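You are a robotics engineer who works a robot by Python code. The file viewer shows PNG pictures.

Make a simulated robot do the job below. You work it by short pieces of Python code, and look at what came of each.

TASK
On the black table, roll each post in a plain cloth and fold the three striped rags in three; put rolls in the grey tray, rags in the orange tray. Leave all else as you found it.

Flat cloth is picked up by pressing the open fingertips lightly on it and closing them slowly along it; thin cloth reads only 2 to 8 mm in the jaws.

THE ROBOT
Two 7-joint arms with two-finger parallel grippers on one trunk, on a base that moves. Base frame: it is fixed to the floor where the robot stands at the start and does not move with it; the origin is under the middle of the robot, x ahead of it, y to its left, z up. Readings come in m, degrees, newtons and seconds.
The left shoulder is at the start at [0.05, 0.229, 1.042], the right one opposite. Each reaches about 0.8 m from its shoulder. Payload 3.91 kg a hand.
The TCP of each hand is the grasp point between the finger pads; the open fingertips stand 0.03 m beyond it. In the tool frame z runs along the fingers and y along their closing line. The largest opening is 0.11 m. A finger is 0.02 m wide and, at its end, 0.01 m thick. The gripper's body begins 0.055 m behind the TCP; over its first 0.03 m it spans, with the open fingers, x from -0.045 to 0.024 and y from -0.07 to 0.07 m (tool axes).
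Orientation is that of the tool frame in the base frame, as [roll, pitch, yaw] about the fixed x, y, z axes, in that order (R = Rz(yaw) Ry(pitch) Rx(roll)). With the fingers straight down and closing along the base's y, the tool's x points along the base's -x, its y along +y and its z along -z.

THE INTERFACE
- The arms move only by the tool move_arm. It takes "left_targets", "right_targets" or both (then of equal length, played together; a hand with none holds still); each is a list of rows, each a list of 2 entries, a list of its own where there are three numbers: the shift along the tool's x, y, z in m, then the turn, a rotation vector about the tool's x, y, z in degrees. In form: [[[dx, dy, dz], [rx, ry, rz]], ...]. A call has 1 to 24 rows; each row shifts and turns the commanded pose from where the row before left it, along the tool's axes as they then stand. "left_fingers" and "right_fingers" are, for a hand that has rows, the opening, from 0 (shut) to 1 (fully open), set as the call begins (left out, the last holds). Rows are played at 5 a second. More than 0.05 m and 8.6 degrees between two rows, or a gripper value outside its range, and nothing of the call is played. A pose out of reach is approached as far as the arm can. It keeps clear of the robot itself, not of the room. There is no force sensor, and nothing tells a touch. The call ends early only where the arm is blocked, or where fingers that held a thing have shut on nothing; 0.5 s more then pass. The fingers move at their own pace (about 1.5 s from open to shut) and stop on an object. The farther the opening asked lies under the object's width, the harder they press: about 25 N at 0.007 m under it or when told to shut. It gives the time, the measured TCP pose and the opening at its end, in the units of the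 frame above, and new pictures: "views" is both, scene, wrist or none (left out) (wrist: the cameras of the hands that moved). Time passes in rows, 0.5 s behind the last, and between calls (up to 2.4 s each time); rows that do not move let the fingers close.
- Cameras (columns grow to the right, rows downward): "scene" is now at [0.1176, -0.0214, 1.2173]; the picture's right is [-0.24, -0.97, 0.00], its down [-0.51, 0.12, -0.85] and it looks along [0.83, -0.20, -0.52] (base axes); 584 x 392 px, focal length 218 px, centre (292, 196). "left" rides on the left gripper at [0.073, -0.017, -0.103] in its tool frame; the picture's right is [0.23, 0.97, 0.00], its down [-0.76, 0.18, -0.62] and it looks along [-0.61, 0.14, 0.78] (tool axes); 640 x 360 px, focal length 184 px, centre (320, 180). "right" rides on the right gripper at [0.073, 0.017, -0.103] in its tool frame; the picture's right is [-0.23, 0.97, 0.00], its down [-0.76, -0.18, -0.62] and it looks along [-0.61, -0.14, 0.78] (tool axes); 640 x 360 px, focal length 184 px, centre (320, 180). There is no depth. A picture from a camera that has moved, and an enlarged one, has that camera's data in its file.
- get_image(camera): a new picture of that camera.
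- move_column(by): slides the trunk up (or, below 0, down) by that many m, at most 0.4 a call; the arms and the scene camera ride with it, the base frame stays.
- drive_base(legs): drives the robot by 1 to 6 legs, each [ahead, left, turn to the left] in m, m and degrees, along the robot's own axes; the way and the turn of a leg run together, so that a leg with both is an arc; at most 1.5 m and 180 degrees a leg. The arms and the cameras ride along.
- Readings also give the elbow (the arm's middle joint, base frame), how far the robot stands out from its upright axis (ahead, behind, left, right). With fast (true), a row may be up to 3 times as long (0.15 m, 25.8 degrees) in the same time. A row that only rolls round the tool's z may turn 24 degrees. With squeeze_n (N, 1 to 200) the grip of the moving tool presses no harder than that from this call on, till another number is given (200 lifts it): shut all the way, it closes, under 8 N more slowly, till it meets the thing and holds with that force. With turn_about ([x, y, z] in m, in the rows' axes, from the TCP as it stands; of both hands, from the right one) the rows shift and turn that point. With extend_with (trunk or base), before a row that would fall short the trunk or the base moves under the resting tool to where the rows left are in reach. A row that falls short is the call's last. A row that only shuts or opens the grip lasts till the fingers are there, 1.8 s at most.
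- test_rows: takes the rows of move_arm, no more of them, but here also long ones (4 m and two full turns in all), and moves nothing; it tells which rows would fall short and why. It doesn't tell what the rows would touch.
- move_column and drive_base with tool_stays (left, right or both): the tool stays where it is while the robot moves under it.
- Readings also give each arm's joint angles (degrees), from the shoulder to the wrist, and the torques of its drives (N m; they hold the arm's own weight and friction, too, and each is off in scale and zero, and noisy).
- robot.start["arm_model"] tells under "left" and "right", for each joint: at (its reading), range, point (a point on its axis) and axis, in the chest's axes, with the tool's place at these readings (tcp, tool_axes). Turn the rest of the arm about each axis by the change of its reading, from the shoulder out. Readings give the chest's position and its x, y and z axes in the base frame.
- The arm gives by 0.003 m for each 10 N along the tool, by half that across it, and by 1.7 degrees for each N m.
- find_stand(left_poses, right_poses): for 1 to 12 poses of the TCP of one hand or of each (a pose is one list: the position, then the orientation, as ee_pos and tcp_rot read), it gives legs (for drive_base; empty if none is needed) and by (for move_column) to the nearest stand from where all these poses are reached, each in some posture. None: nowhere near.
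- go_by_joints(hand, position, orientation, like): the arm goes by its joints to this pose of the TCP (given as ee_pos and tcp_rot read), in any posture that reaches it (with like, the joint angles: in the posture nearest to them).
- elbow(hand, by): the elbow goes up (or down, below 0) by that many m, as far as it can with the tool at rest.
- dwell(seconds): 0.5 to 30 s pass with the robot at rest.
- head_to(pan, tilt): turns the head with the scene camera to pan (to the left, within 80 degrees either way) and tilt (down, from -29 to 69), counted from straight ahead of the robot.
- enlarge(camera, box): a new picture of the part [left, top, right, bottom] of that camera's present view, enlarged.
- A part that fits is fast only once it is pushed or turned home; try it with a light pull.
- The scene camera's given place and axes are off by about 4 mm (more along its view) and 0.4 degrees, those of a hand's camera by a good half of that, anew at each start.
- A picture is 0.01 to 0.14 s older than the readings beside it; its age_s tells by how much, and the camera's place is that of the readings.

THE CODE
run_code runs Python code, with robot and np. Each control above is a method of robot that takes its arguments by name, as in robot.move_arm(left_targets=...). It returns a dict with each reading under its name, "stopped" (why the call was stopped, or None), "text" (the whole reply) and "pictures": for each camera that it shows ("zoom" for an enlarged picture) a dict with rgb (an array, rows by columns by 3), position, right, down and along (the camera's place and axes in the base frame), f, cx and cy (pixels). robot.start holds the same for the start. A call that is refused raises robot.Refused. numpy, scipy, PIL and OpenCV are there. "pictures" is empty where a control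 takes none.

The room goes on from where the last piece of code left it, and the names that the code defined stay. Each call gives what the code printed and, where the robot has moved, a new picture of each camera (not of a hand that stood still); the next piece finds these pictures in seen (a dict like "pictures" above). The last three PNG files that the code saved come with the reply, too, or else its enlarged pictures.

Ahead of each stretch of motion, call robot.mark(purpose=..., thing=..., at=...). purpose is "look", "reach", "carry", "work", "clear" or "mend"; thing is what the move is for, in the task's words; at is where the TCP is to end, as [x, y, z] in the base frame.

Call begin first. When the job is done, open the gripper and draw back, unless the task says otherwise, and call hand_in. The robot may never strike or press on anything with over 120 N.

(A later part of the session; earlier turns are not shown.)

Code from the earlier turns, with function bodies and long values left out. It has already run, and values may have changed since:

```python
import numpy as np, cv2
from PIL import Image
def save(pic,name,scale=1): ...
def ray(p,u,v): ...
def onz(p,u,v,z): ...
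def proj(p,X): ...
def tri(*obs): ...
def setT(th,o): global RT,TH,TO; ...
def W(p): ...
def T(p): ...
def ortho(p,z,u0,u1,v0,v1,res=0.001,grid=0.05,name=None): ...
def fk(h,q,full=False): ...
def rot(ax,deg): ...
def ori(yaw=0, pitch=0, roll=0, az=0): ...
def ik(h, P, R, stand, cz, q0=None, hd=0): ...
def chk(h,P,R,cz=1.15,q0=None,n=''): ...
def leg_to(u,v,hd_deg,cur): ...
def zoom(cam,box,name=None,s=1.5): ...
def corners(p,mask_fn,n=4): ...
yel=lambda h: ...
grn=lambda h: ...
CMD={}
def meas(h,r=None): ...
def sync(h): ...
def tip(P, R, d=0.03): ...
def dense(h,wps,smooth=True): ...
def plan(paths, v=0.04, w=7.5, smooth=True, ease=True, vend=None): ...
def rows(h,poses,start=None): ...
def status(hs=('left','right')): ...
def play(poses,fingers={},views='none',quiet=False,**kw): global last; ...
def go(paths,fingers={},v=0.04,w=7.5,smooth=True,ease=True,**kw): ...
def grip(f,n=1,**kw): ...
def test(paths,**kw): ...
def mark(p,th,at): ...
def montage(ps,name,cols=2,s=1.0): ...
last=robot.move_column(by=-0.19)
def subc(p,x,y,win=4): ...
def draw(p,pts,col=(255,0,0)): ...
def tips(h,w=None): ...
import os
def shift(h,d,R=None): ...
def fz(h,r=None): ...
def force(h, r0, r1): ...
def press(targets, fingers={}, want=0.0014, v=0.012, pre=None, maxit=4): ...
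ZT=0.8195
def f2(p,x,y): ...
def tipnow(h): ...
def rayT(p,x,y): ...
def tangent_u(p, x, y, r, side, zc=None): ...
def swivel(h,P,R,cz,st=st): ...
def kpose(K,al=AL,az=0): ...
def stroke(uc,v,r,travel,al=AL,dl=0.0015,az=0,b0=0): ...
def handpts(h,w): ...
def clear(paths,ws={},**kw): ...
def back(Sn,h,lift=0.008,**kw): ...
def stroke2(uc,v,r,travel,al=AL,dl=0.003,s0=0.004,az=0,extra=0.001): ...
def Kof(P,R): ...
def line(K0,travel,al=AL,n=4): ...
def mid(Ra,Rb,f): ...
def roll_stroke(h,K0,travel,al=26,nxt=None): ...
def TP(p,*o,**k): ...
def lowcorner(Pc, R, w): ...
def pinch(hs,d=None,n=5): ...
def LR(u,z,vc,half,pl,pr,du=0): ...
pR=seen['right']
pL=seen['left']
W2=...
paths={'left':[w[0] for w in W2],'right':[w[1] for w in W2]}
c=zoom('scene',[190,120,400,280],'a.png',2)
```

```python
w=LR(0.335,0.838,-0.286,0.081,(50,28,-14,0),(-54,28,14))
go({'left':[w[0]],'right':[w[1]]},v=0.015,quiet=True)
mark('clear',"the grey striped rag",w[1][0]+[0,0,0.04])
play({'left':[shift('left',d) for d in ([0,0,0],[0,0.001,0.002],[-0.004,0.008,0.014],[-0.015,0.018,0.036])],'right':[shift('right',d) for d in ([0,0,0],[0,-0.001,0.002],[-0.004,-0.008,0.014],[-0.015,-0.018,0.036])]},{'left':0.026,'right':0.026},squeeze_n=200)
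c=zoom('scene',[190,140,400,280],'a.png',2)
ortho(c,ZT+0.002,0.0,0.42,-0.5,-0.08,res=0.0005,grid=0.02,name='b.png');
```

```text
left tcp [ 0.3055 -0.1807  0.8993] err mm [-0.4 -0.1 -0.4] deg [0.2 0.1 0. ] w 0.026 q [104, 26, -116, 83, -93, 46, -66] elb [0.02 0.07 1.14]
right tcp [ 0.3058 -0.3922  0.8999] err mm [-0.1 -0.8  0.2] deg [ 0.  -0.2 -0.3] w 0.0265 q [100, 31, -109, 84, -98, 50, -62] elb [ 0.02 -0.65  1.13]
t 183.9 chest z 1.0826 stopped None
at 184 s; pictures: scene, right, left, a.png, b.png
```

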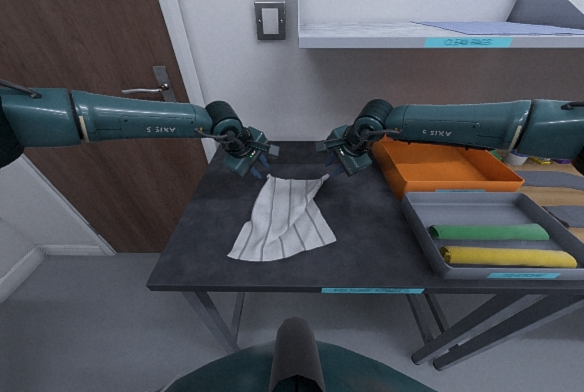

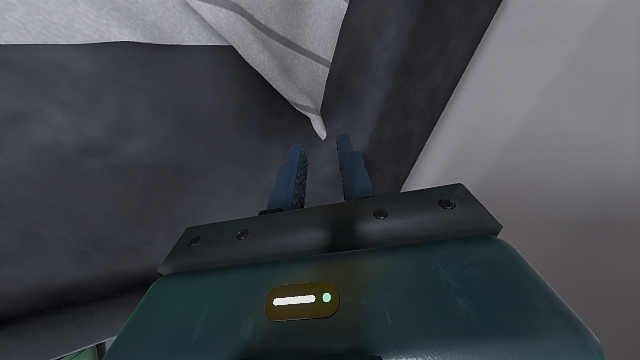

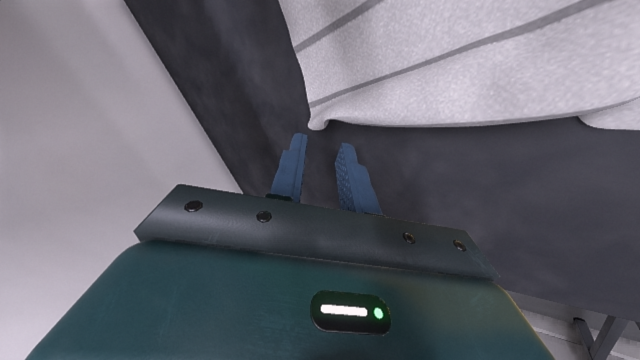

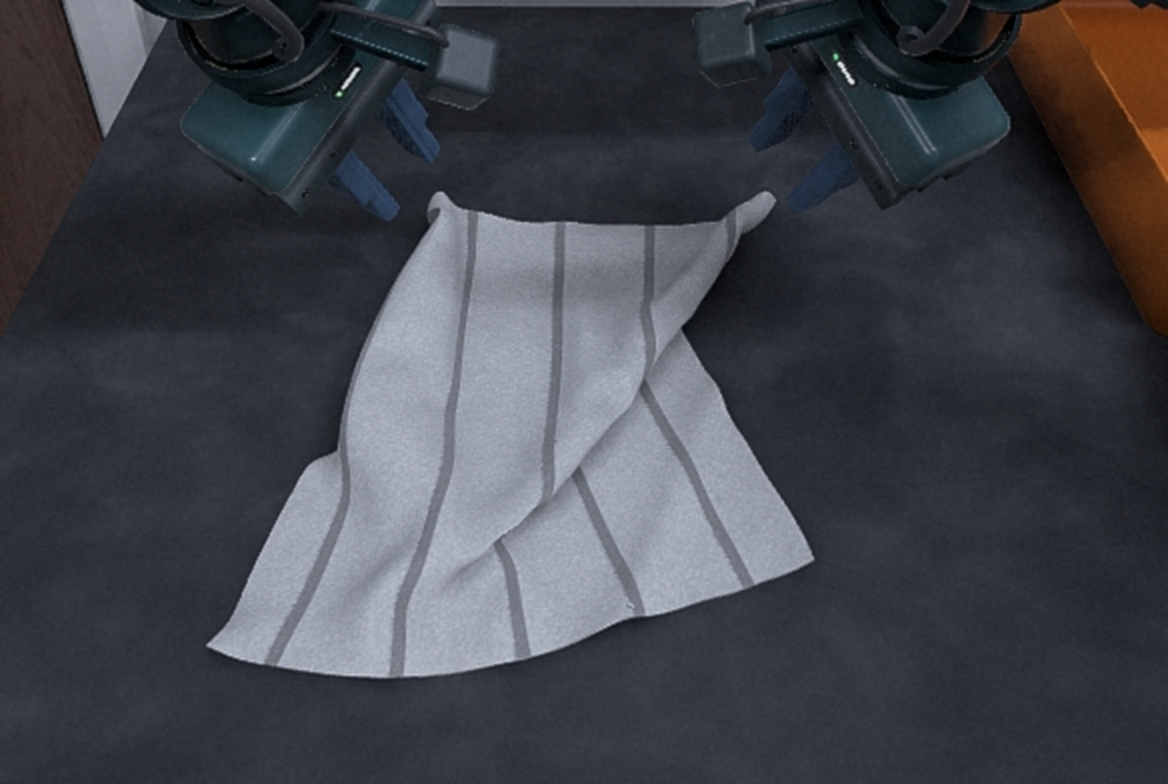

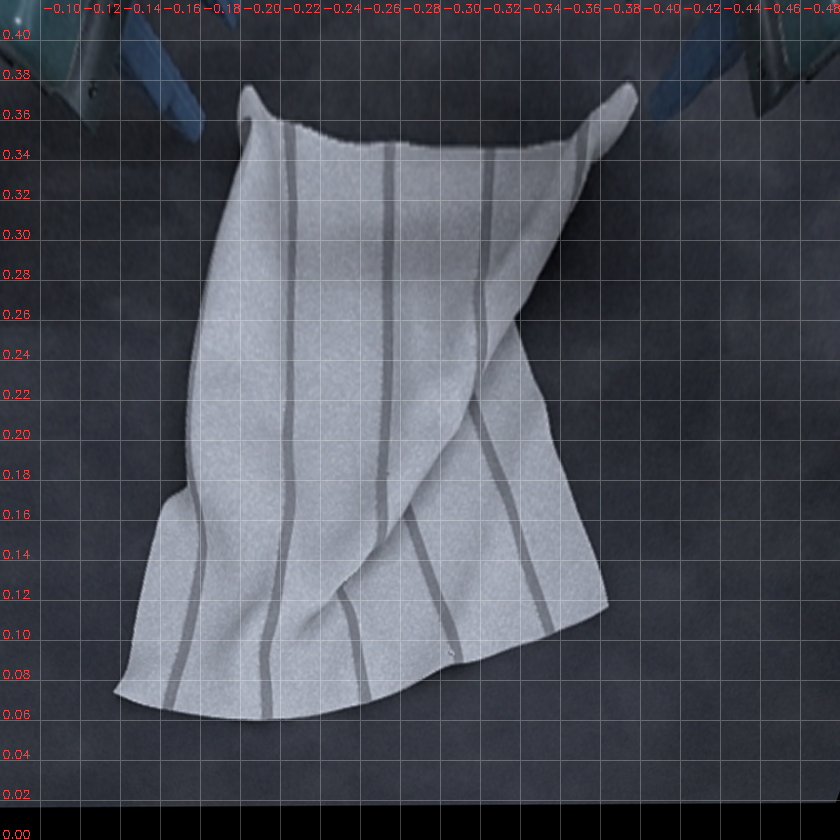

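```python
RLq=ori(90,0,-10,az=-10); RRq=ori(-90,0,10,az=20)
paths={'left':[(tip([0.2,-0.145,0.88],mid(CMD['left'][1],RLq,0.5)),mid(CMD['left'][1],RLq,0.5)),(tip([0.085,-0.138,0.845],RLq),RLq)],
       'right':[(tip([0.22,-0.37,0.88],mid(CMD['right'][1],RRq,0.5)),mid(CMD['right'][1],RRq,0.5)),(tip([0.125,-0.338,0.845],RRq),RRq)]}
clear(paths,{'left':0.028,'right':0.028}); test(paths)
mark('reach',"the near corners of the grey striped rag",tip([0.125,-0.338,ZT],RRq))
go(paths,{'left':0.028,'right':0.028},views='both')
pL=last['pictures']['left'];pR=last['pictures']['right']
ortho(pL,ZT+0.002,0.0,0.18,-0.26,-0.08,res=0.0003,grid=0.02,name='b.png');ortho(pR,ZT+0.002,0.02,0.2,-0.42,-0.24,res=0.0003,grid=0.02,name='c.png');
```

```text
left lowest tip 0.843 body 0.917 highest under shelf None max u 0.326
right lowest tip 0.843 body 0.918 highest under shelf 1.039 max u 0.331
rows 7 hand gap 0.038
7 rows: every row is in reach
left tcp [ 0.0855 -0.1336  0.8746] err mm [-0.4 -0.7  0.1] deg [ 0.2 -0.   0.2] w 0.029 q [112, 44, -120, 117, -76, 62, -35] elb [-0.04  0.15  1.16]
right tcp [ 0.1279 -0.3435  0.8745] err mm [ 1.1 -0.6 -0. ] deg [ 0.1 -0.2 -0. ] w 0.0265 q [101, 29, -108, 101, -76, 68, -42] elb [ 0.02 -0.64  1.13]
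t 185.8 chest z 1.0824 stopped None
at 186 s; pictures: scene, right, left, b.png, c.png
```

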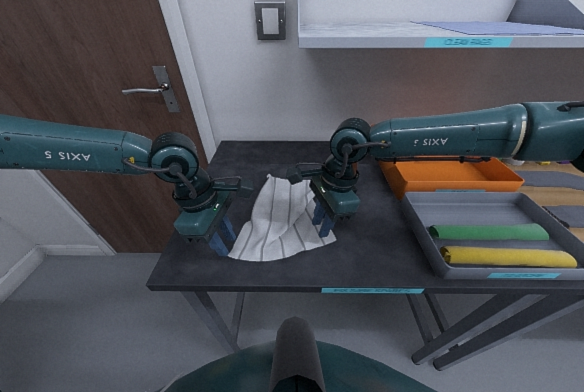

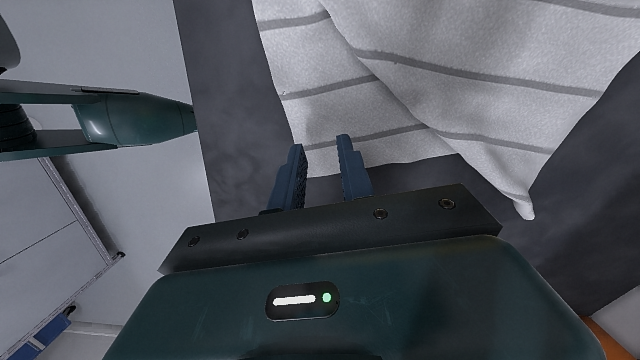

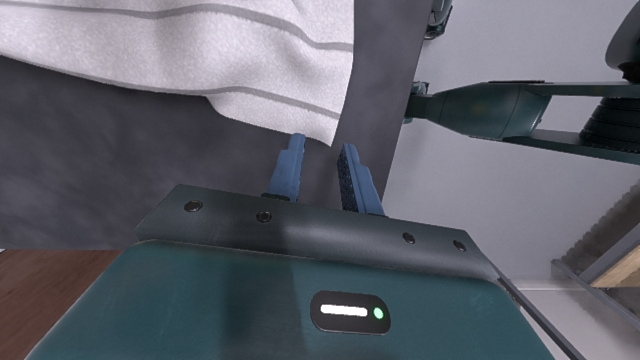

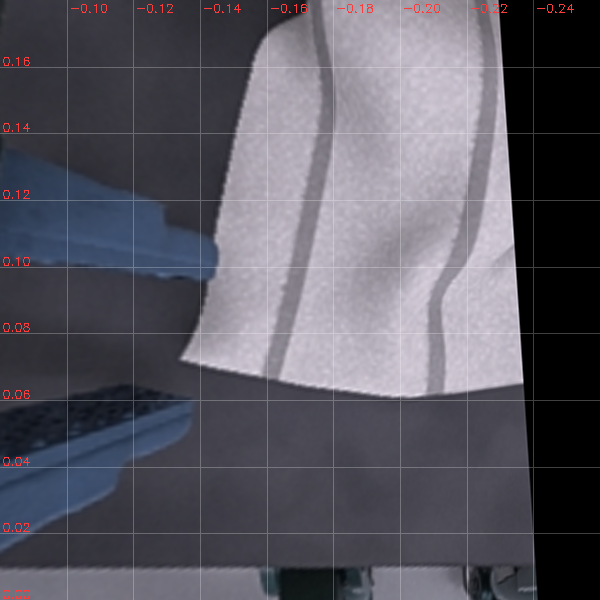

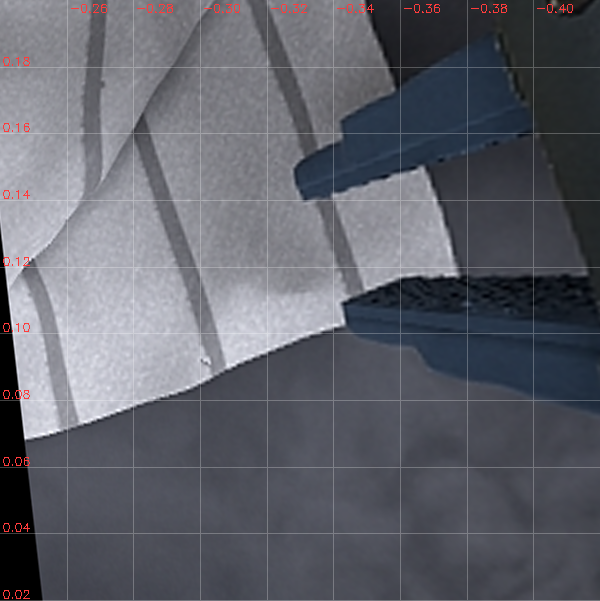

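```python
press({'left':([0.0915,-0.160,0.8205],RLq),'right':([0.1265,-0.354,0.8198],RRq)},{'left':0.029,'right':0.030},want=0.0016,
      pre={'left':[(tip([0.0905,-0.157,0.834],RLq),RLq)],'right':[(tip([0.126,-0.352,0.834],RRq),RRq)]})
mark('work',"the grey striped rag",tip([0.13,-0.352,ZT],RRq))
pinch(['left','right'],{'left':[0.004,-0.001,0],'right':[0.004,0.001,0]})
a=zoom('left',[230,80,410,200]);b=zoom('right',[230,80,410,200]);montage([a,b],'a.png',s=1.2)
```

```text
{'left': (np.float64(2.4), [0.7, -0.2, -5.2], 0.8228), 'right': (np.float64(1.4), [-0.6, -0.3, -2.5], 0.8212)}
left tcp [ 0.0963 -0.1571  0.8523] err mm [-0.1 -1.2  1.3] deg [ 0.3 -0.1  0.3] w 0.0025 q [109, 38, -121, 113, -77, 59, -33] elb [-0.02  0.13  1.15]
right tcp [ 0.1331 -0.3588  0.8511] err mm [ 0.8 -0.9  0.8] deg [-0.1 -0.1 -0.2] w 0.002 q [99, 31, -109, 101, -78, 67, -44] elb [ 0.02 -0.65  1.12]
t 189.6 chest z 1.0822 stopped None
at 190 s; pictures: scene, right, left, a.png
```

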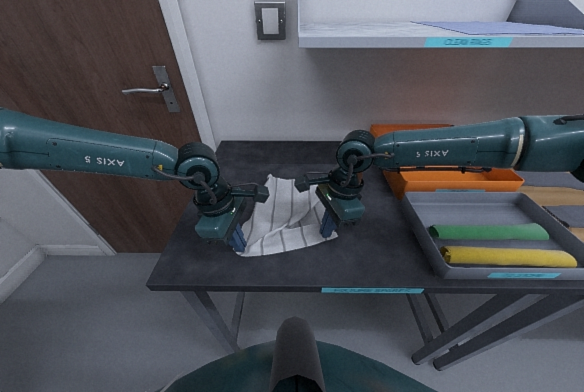

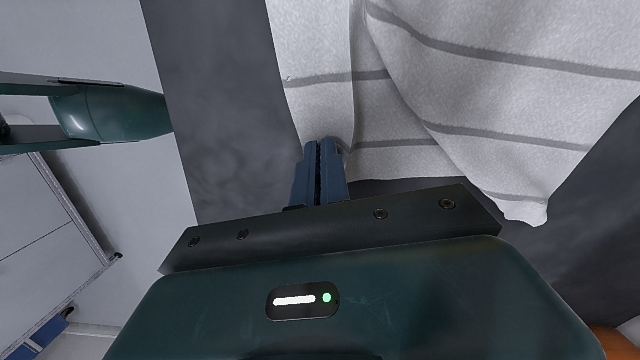

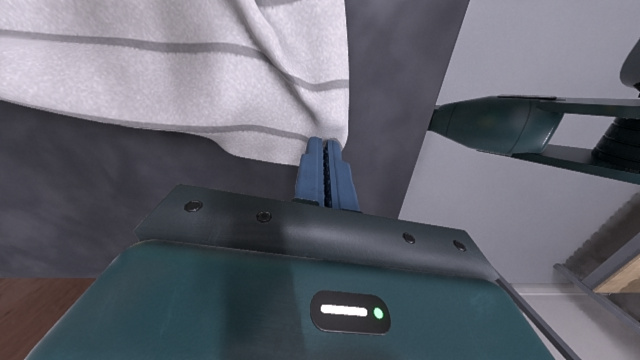

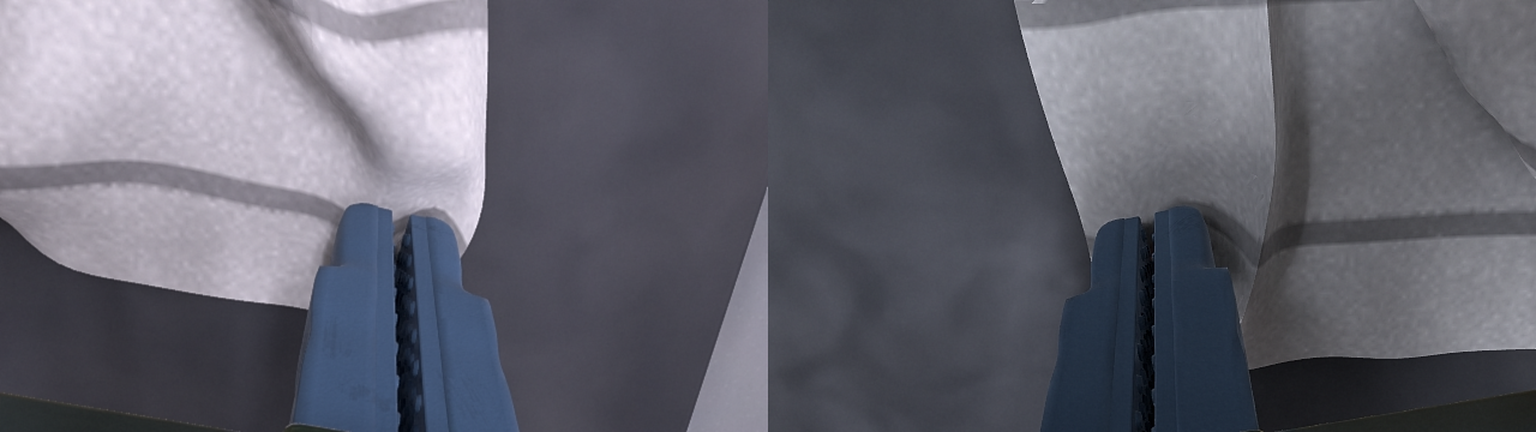

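```python
go({'left':[shift('left',[0.003,0.002,0.03])],'right':[shift('right',[0.0,-0.002,0.03])]},v=0.012)
a=zoom('left',[200,50,440,200]);b=zoom('right',[200,50,440,200]);c=zoom('scene',[190,170,390,280]);montage([a,b,c],'a.png',s=1.2)
```

```text
left tcp [ 0.0988 -0.1543  0.8813] err mm [-0.6 -0.4  0.3] deg [ 0.3 -0.1  0.3] w 0.0025 q [112, 39, -119, 113, -74, 62, -35] elb [-0.02  0.13  1.17]
right tcp [ 0.1331 -0.3595  0.8802] err mm [ 0.8  0.3 -0.1] deg [-0.1 -0.  -0.2] w 0.0018 q [102, 32, -107, 101, -75, 70, -44] elb [ 0.02 -0.65  1.13]
t 190.8 chest z 1.0822 stopped None
at 191 s; pictures: scene, right, left, a.png
```

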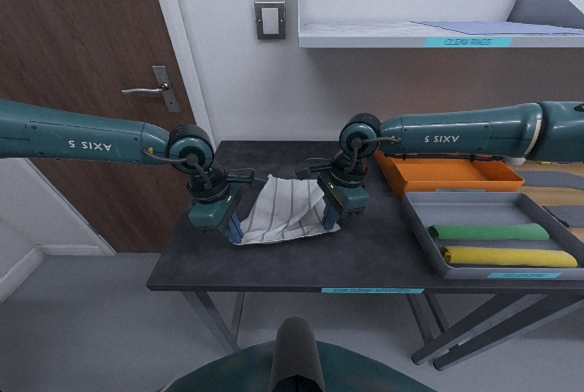

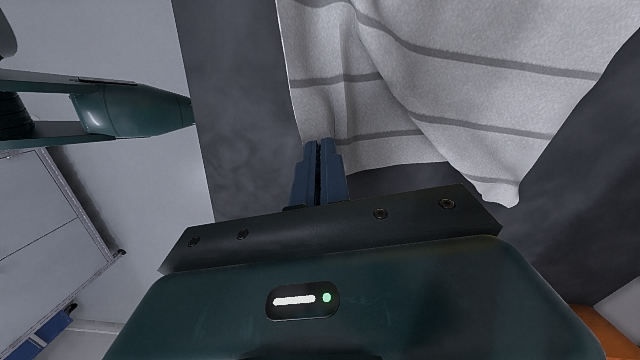

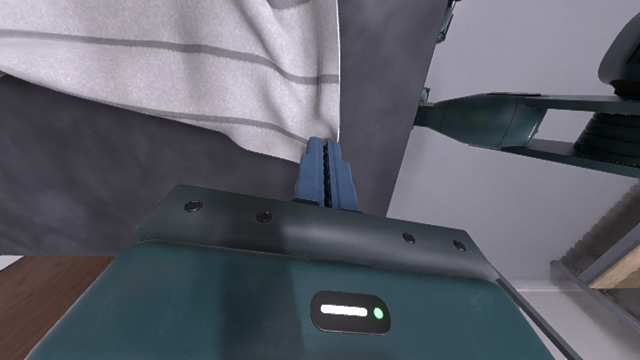

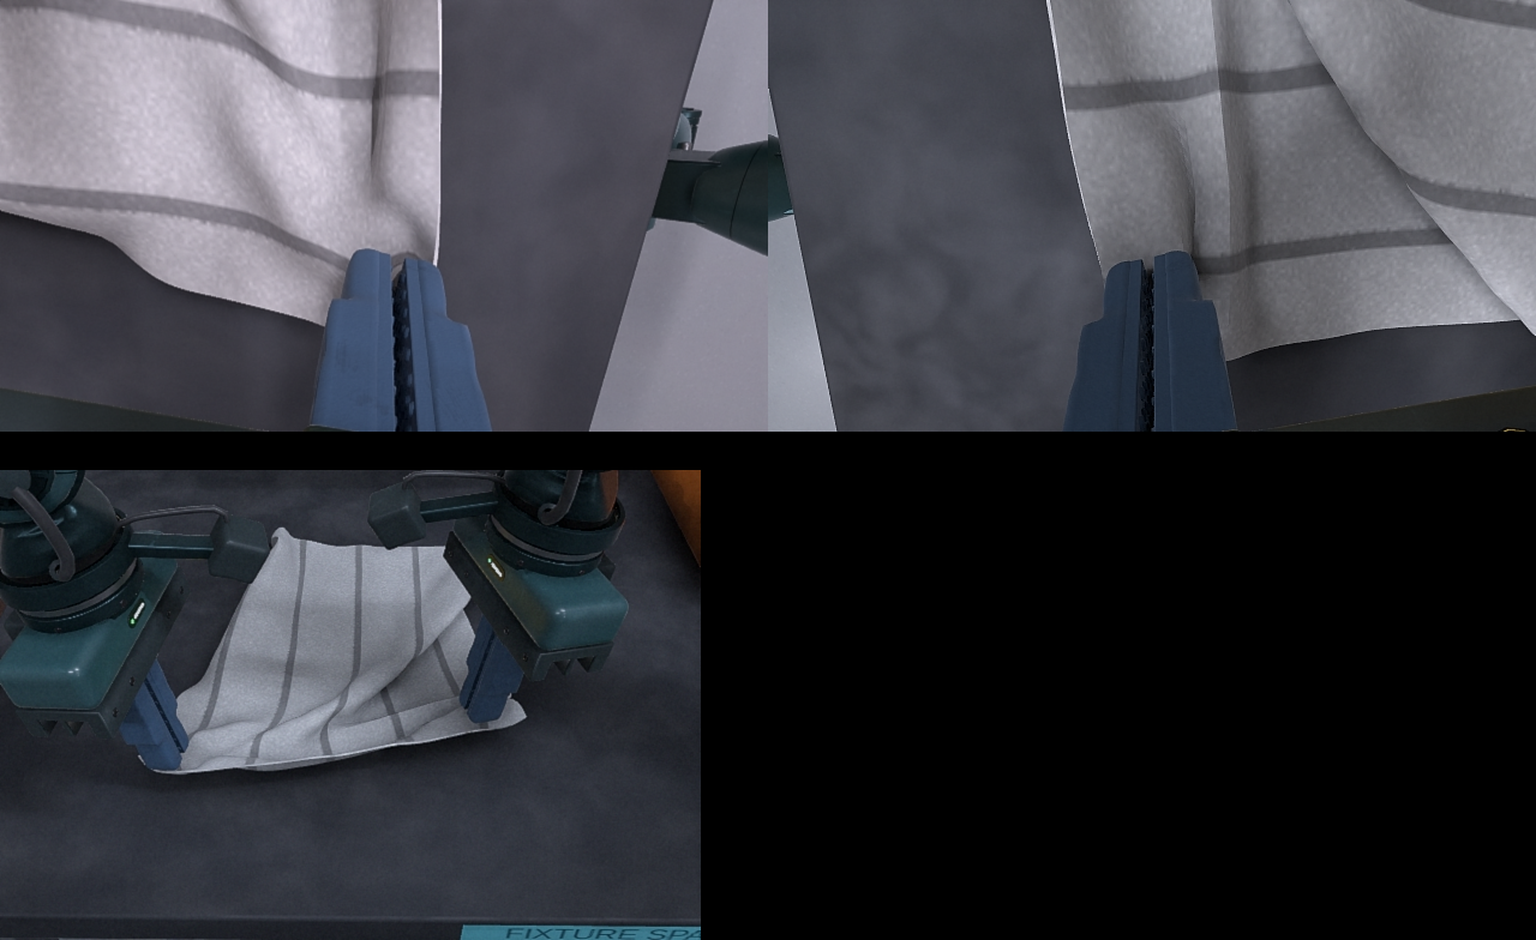

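```python
VC=-0.272
W1=[LR(0.115,0.93,-0.262,0.102,(90,4,-10,-5),(-90,4,10,10),-0.008),LR(0.105,1.05,-0.268,0.104,(90,10,-10,0),(-90,10,10,0)),LR(0.09,1.155,VC,0.1045,(90,15,-10,0),(-90,15,10,0))]
paths={'left':[w[0] for w in W1],'right':[w[1] for w in W1]}
clear(paths); test(paths)
mark('work',"lift the grey striped rag to spread it",paths['right'][-1][0])
go(paths,v=0.028)
c=zoom('scene',[150,60,450,300],'a.png',2)
```

```text
left lowest tip 0.870 body 0.947 highest under shelf None max u 0.175
right lowest tip 0.870 body 0.947 highest under shelf None max u 0.207
rows 9 hand gap 0.033
9 rows: every row is in reach
left tcp [ 0.0819 -0.1644  1.1844] err mm [-0.3 -1.9  0.9] deg [0.1 0.2 0.3] w 0.0025 q [143, 38, -102, 102, -54, 88, -24] elb [-0.1   0.12  1.28]
right tcp [ 0.0811 -0.3811  1.1837] err mm [-1.2  0.4  0.2] deg [-0.1  0.  -0.4] w 0.0018 q [136, 36, -92, 102, -59, 92, -18] elb [-0.07 -0.68  1.27]
t 193.7 chest z 1.0821 stopped None
at 194 s; pictures: scene, right, left, a.png
```

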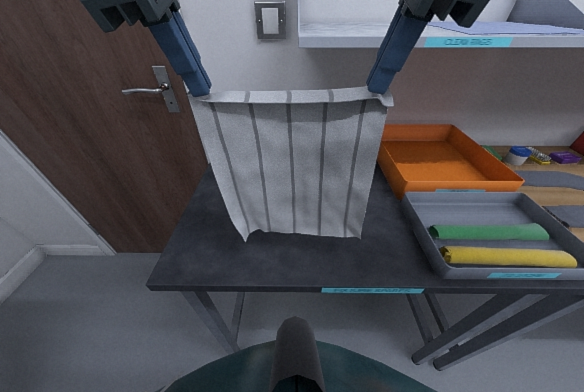

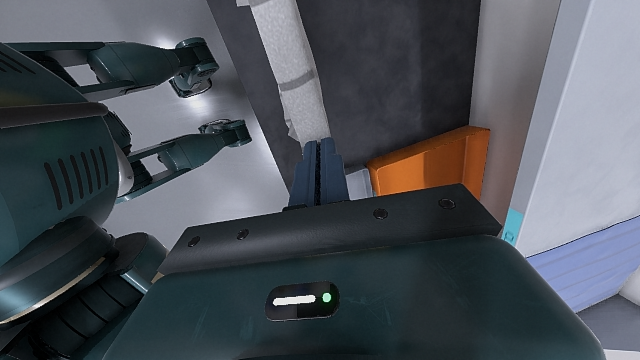

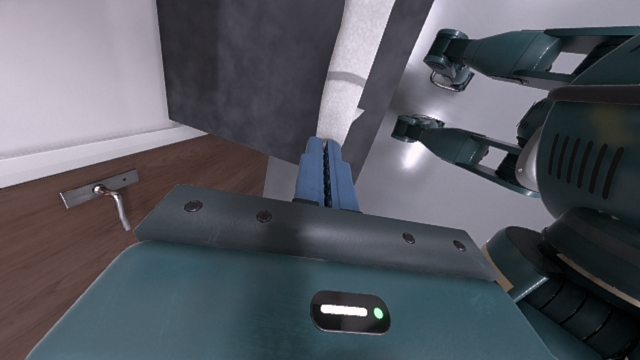

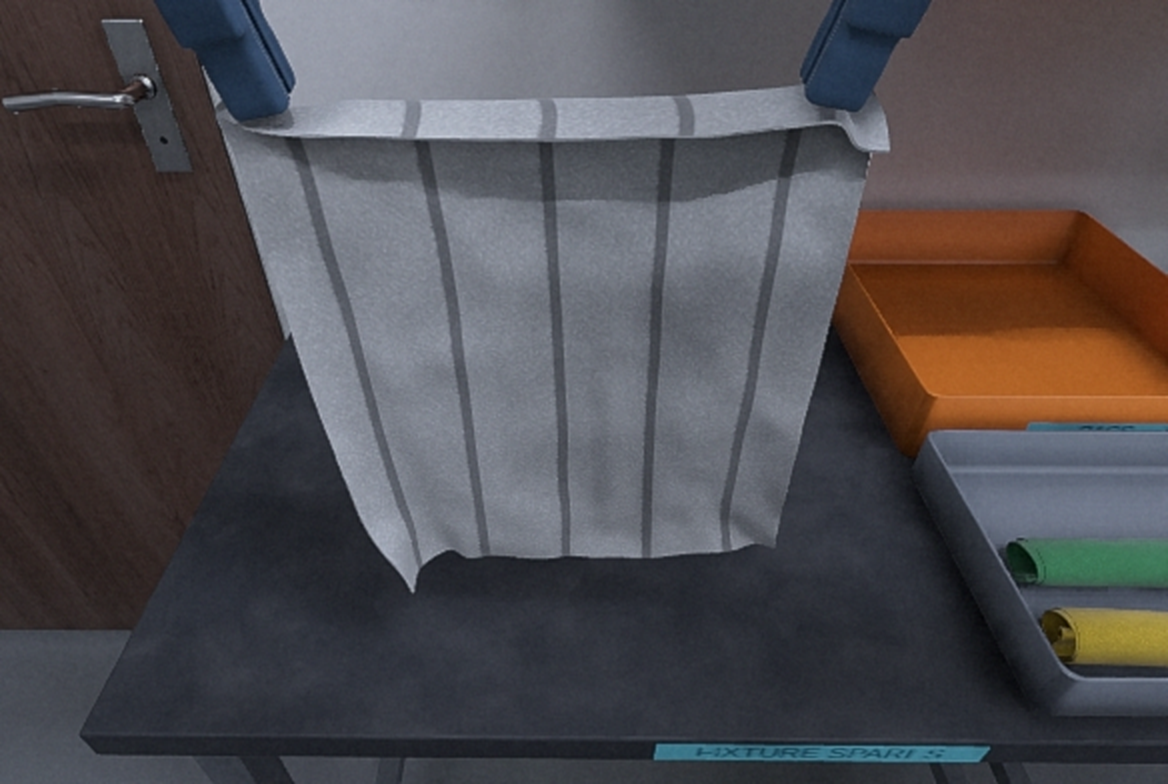

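```python
def onu(p,x,y,u):
    o,d=rayT(p,x,y); return o+d*(u-o[0])/d[0]
print(onu(c,565/2,556/2,0.1),onu(c,775/2,547/2,0.1),onu(c,868/2,160/2,0.1),onu(c,222/2,125/2,0.1))
def LRs(u,z,pt,half=0.1045,ro=10,vc=None): return LR(u,z,VC if vc is None else vc,half,(90,pt,-ro,0),(-90,pt,ro,0))
W2=[LRs(0.045,1.112,12),LRs(0.075,1.075,14),LRs(0.16,1.0,20),LRs(0.25,0.915,26),LRs(0.315,0.86,28),LRs(0.345,0.84,28)]
paths={'left':[w[0] for w in W2],'right':[w[1] for w in W2]}
clear(paths); test(paths)
mark('work',"lay the grey striped rag flat",paths['right'][-1][0])
go(paths,v=0.022)
c=zoom('scene',[190,140,400,290],'a.png',2)
ortho(c,ZT+0.002,0.0,0.42,-0.5,-0.08,res=0.0005,grid=0.02,name='b.png');
```

```text
[ 0.1    -0.2844  0.8779] [ 0.1    -0.4183  0.8879] [ 0.1    -0.4062  1.1324] [ 0.1    -0.1464  1.1456]
left lowest tip 0.833 body 0.877 highest under shelf None max u 0.367
right lowest tip 0.833 body 0.877 highest under shelf 1.061 max u 0.367
rows 13 hand gap 0.047
13 rows: every row is in reach
left tcp [ 0.3297 -0.1637  0.8659] err mm [-1.2 -0.8 -0.2] deg [ 0.4  0.3 -0.1] w 0.0025 q [102, 22, -120, 74, -91, 45, -32] elb [0.03 0.05 1.13]
right tcp [ 0.3314 -0.3823  0.8665] err mm [ 0.5 -1.2  0.4] deg [-0.  -0.2 -0.1] w 0.0018 q [98, 23, -112, 74, -97, 49, -29] elb [ 0.04 -0.61  1.11]
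t 201.9 chest z 1.0823 stopped None
at 202 s; pictures: scene, right, left, a.png, b.png
```

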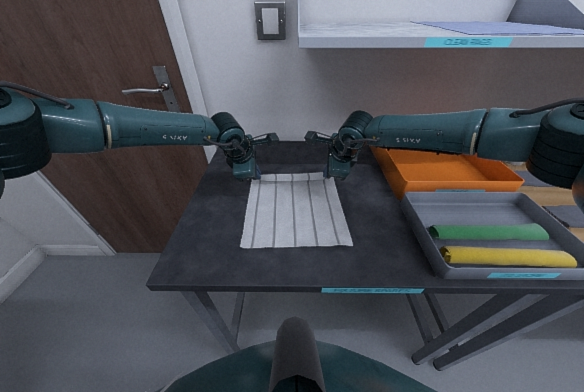

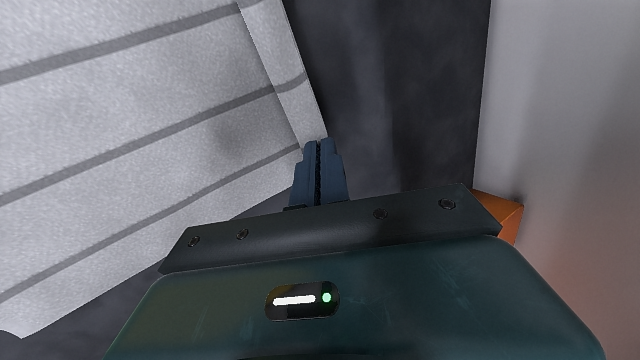

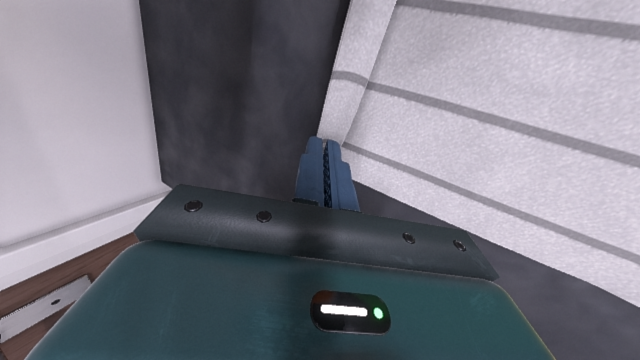

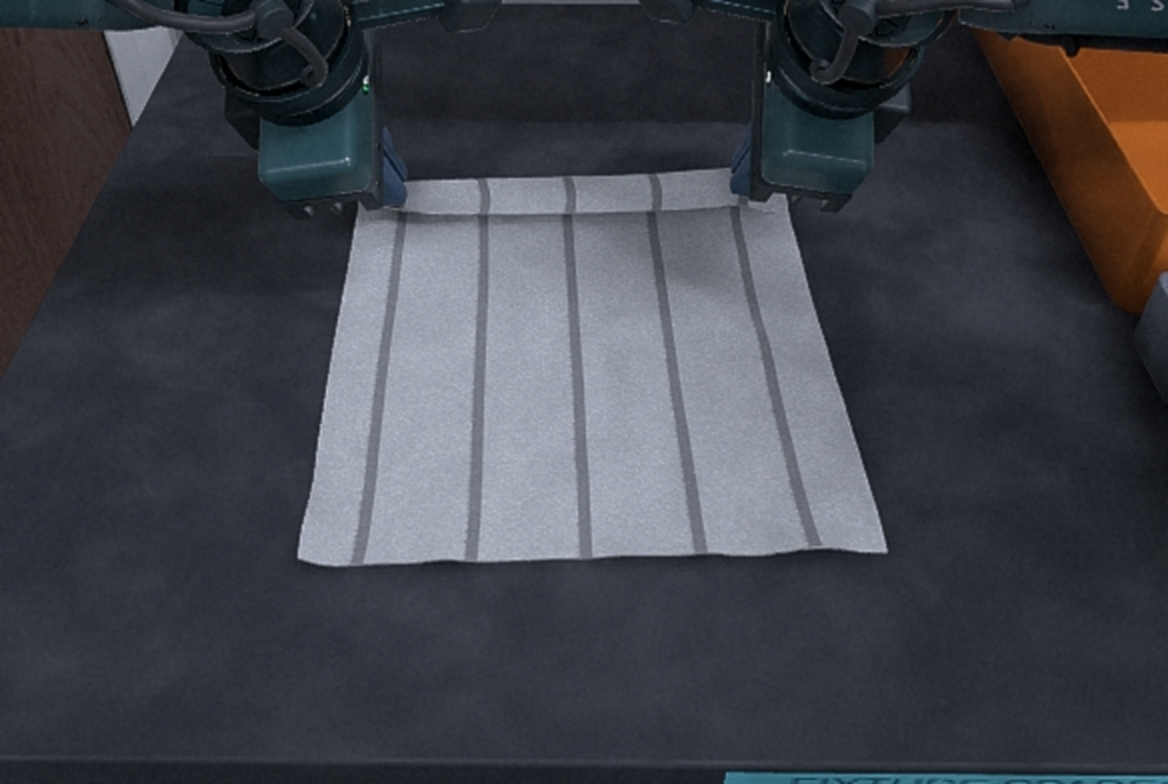

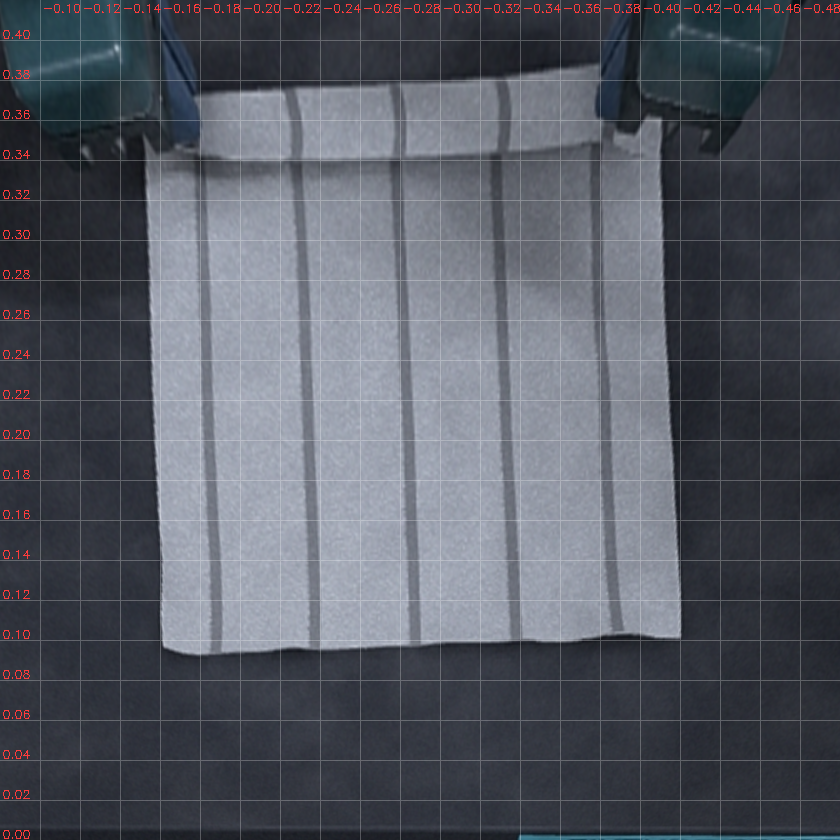

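```python
W3=[LRs(0.318,0.864,24,vc=VC-0.001),LRs(0.27,0.866,16,vc=VC-0.003),LRs(0.236,0.845,9,vc=VC-0.004),LRs(0.224,0.832,6,vc=VC-0.0045)]
paths={'left':[w[0] for w in W3],'right':[w[1] for w in W3]}
mark('work',"fold the grey striped rag, first third",paths['right'][-1][0])
go(paths,v=0.016,views='both')
pL=last['pictures']['left'];pR=last['pictures']['right']
c=zoom('scene',[190,150,400,290],'a.png',2)
ortho(c,ZT+0.005,0.04,0.36,-0.48,-0.1,res=0.0005,grid=0.02,name='b.png');
o1=ortho(pL,ZT+0.005,0.04,0.36,-0.3,-0.1,res=0.0005,grid=0.02,name='c.png');o2=ortho(pR,ZT+0.005,0.04,0.36,-0.48,-0.28,res=0.0005,grid=0.02,name='d.png')
montage([np.array(Image.open(n)) for n in('c.png','d.png')],'c.png',cols=2); os.remove('d.png')
```

```text
left tcp [ 0.2198 -0.1673  0.8607] err mm [-1.  -0.5 -0.7] deg [ 0.1  0.1 -0.1] w 0.0025 q [104, 28, -117, 88, -75, 59, -37] elb [0.01 0.08 1.14]
right tcp [ 0.2219 -0.3864  0.8614] err mm [ 1.1 -0.2  0. ] deg [ 0.1 -0.1 -0.1] w 0.0018 q [100, 30, -110, 88, -80, 63, -34] elb [ 0.02 -0.65  1.12]
t 204.3 chest z 1.0825 stopped None
at 204 s; pictures: scene, right, left, a.png, b.png, c.png
```

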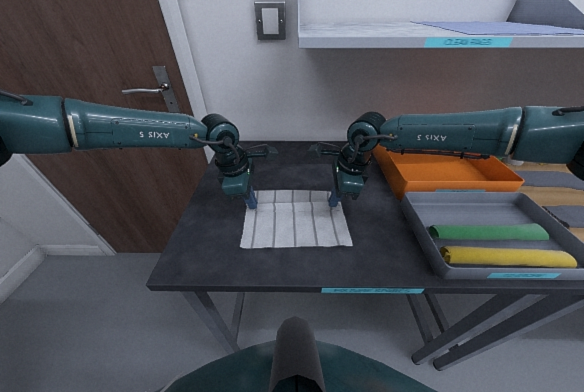

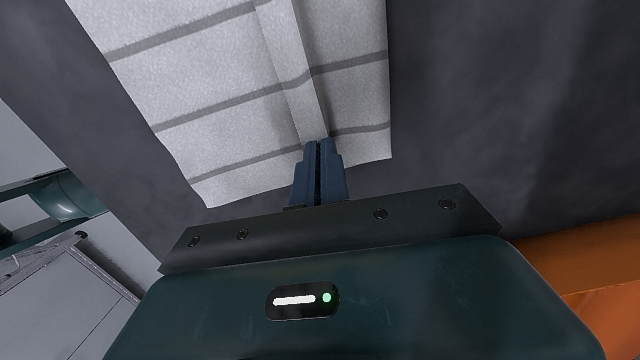

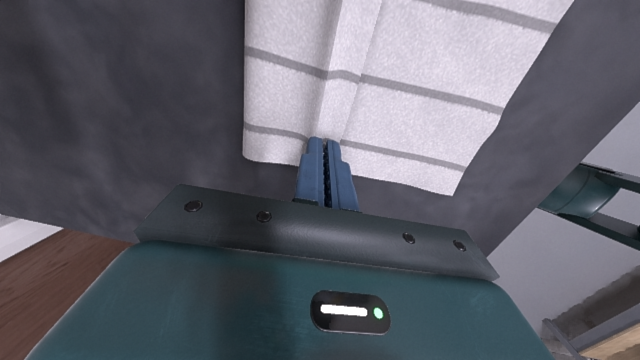

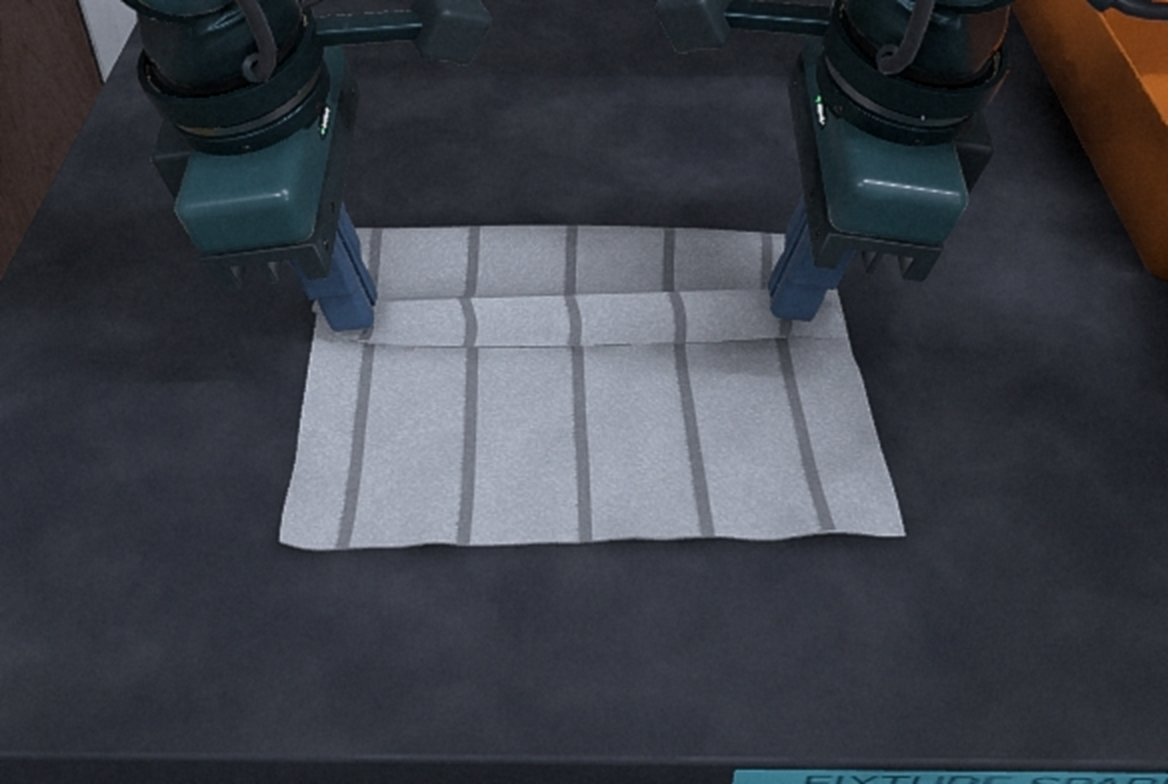

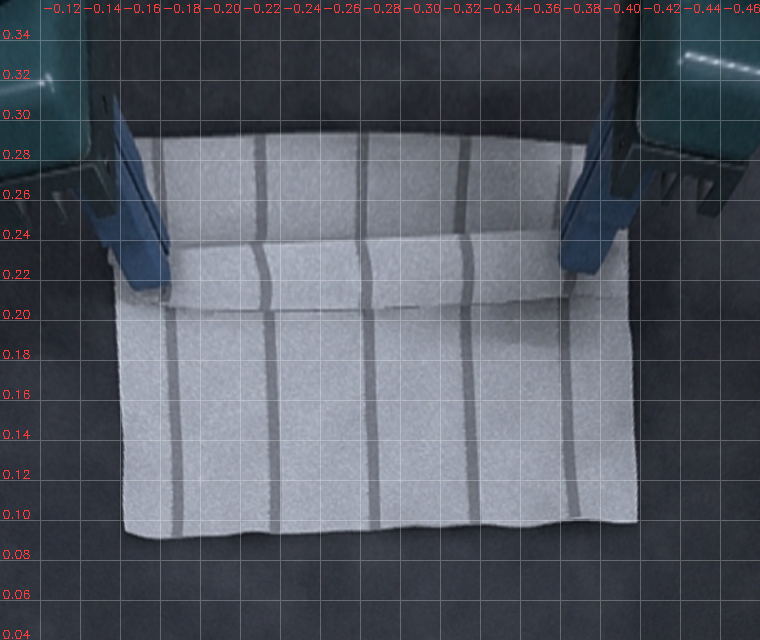

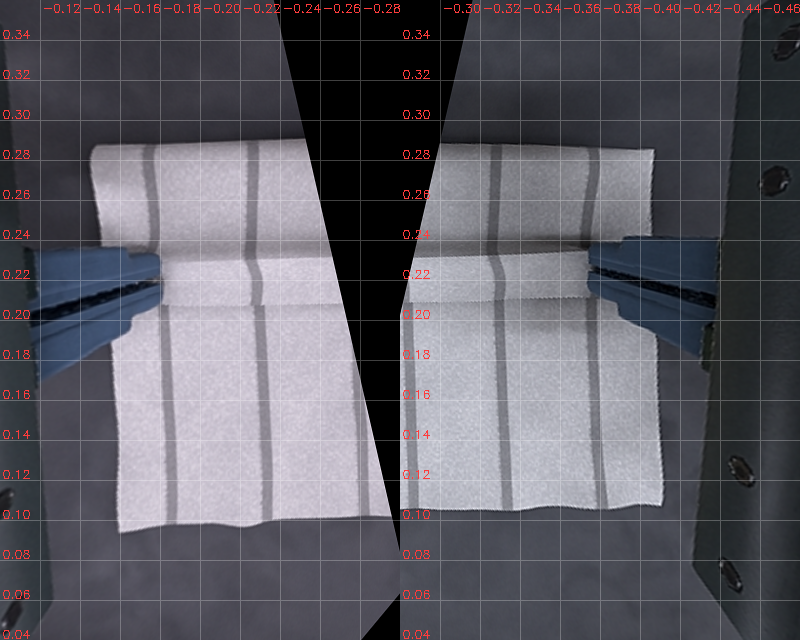

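```python
go({h:[shift(h,[0.006,0,-0.002])] for h in CMD},v=0.008,quiet=True)
mark('clear',"the grey striped rag",shift('right',[0,0,0.03])[0])
play({h:[shift(h,d) for d in ([0,0,0],[0,0,0.001],[-0.001,0,0.010])] for h in CMD},{'left':0.028,'right':0.028},squeeze_n=200,quiet=True)
RLq=ori(90,0,-10,az=2); RRq=ori(-90,0,10,az=2)
paths={'left':[shift('left',[-0.015,0,0.022]),(tip([0.119,-0.182,0.845],RLq),RLq)],'right':[shift('right',[-0.015,0,0.022]),(tip([0.125,-0.396,0.845],RRq),RRq)]}
mark('reach',"the near corners of the grey striped rag",tip([0.125,-0.396,ZT],RRq))
go(paths,v=[0.02,0.03],views='both')
pL=last['pictures']['left'];pR=last['pictures']['right']
def hands_ortho(u0,u1,vl,vr,z=None,res=0.0004,name='c.png',span=0.18):
    z=ZT+0.002 if z is None else z
    ortho(pL,z,u0,u1,vl-span*0.65,vl+span*0.35,res=res,grid=0.02,name='t1.png');ortho(pR,z,u0,u1,vr-span*0.35,vr+span*0.65,res=res,grid=0.02,name='t2.png')
    montage([np.array(Image.open(n)) for n in('t1.png','t2.png')],name,cols=2); os.remove('t1.png'); os.remove('t2.png')
hands_ortho(0.06,0.32,-0.183,-0.397)
c=zoom('scene',[190,150,400,290],'a.png',1.5)
```

```text
left tcp [ 0.1179 -0.1777  0.8744] err mm [-0.9 -0.9 -0.1] deg [ 0.1 -0.1  0.1] w 0.0285 q [110, 34, -119, 109, -75, 60, -21] elb [-0.01  0.11  1.17]
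right tcp [ 0.1252 -0.4018  0.8738] err mm [ 0.1 -0.6 -0.7] deg [ 0.2 -0.4 -0.5] w 0.0278 q [104, 40, -111, 109, -79, 66, -27] elb [-0.01 -0.69  1.13]
t 208.0 chest z 1.0828 stopped None
at 208 s; pictures: scene, right, left, c.png, a.png
```

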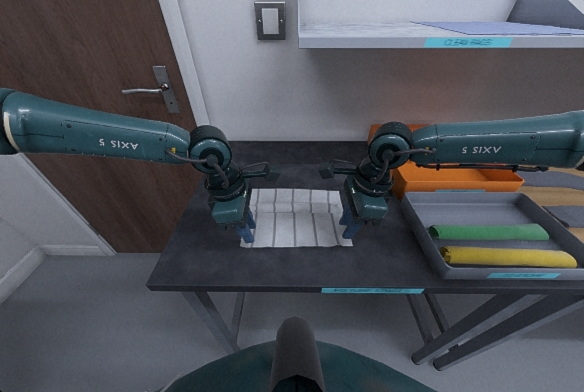

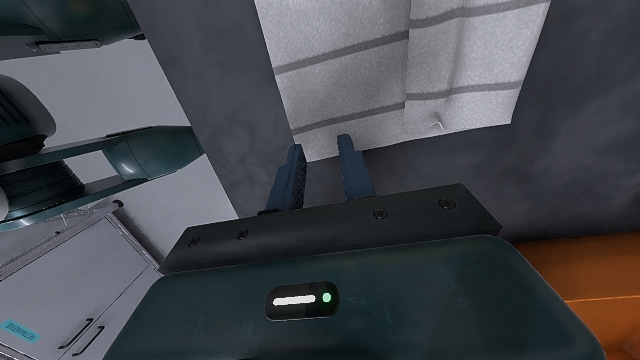

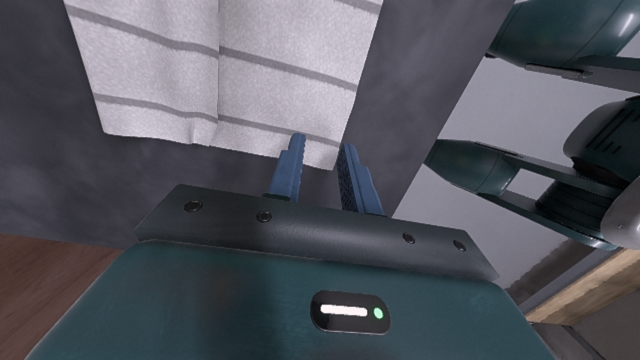

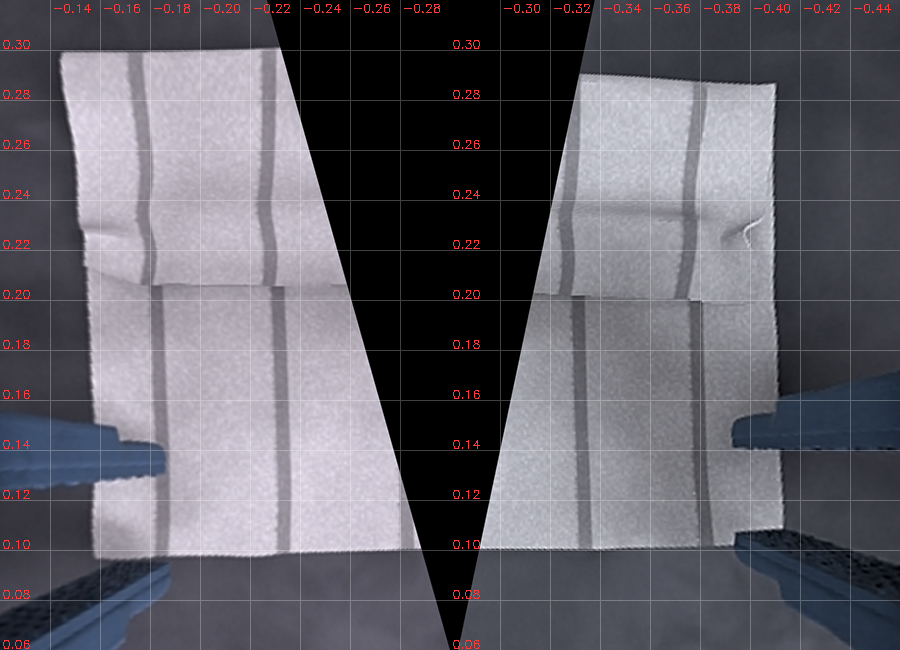

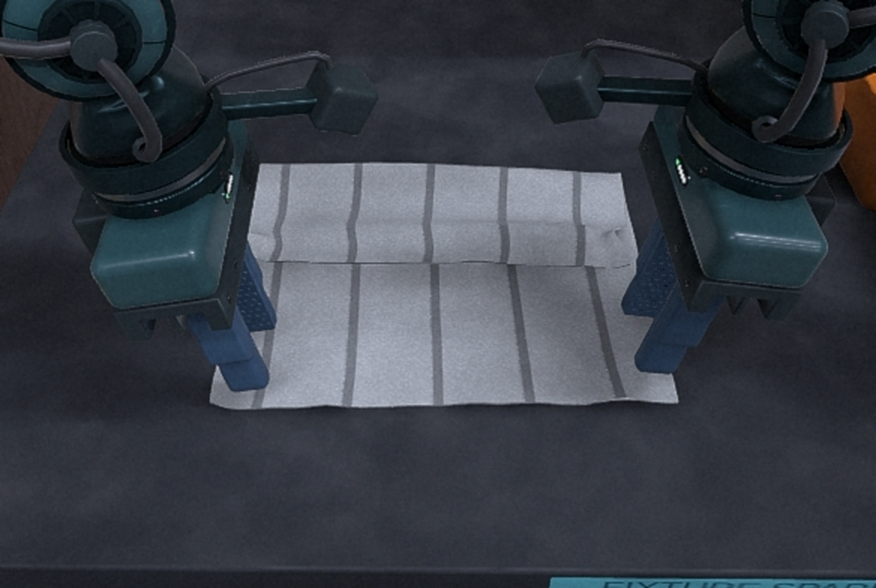

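```python
RLq=ori(90,0,-6,az=1); RRq=ori(-90,0,6,az=1)
press({'left':([0.1195,-0.178,0.8198],RLq),'right':([0.1205,-0.392,0.8190],RRq)},{'left':0.027,'right':0.027},want=0.0016)
mark('work',"fold the grey striped rag, second third",tip([0.262,-0.392,0.84],RRq))
pinch(['left','right'],{'left':[0.007,0,0],'right':[0.007,0,0]})
a=zoom('left',[200,50,440,200]);b=zoom('right',[200,50,440,200]);montage([a,b],'a.png',s=1.2)
```

```text
{'left': (np.float64(2.2), [-0.9, 1.3, -2.9], 0.822), 'right': (np.float64(1.8), [-1.7, -1.7, -2.5], 0.8208)}
left tcp [ 0.1259 -0.1763  0.8519] err mm [-0.5 -1.4  1.3] deg [0.4 0.2 0.1] w 0.0 q [108, 30, -120, 105, -77, 61, -22] elb [0.01 0.09 1.16]
right tcp [ 0.1279 -0.3946  0.8505] err mm [0.4 0.5 0.7] deg [-0.3 -0.2 -0.4] w 0.0 q [102, 35, -113, 106, -83, 67, -23] elb [ 0.01 -0.67  1.13]
t 211.7 chest z 1.0825 stopped None
at 212 s; pictures: scene, right, left, a.png
```

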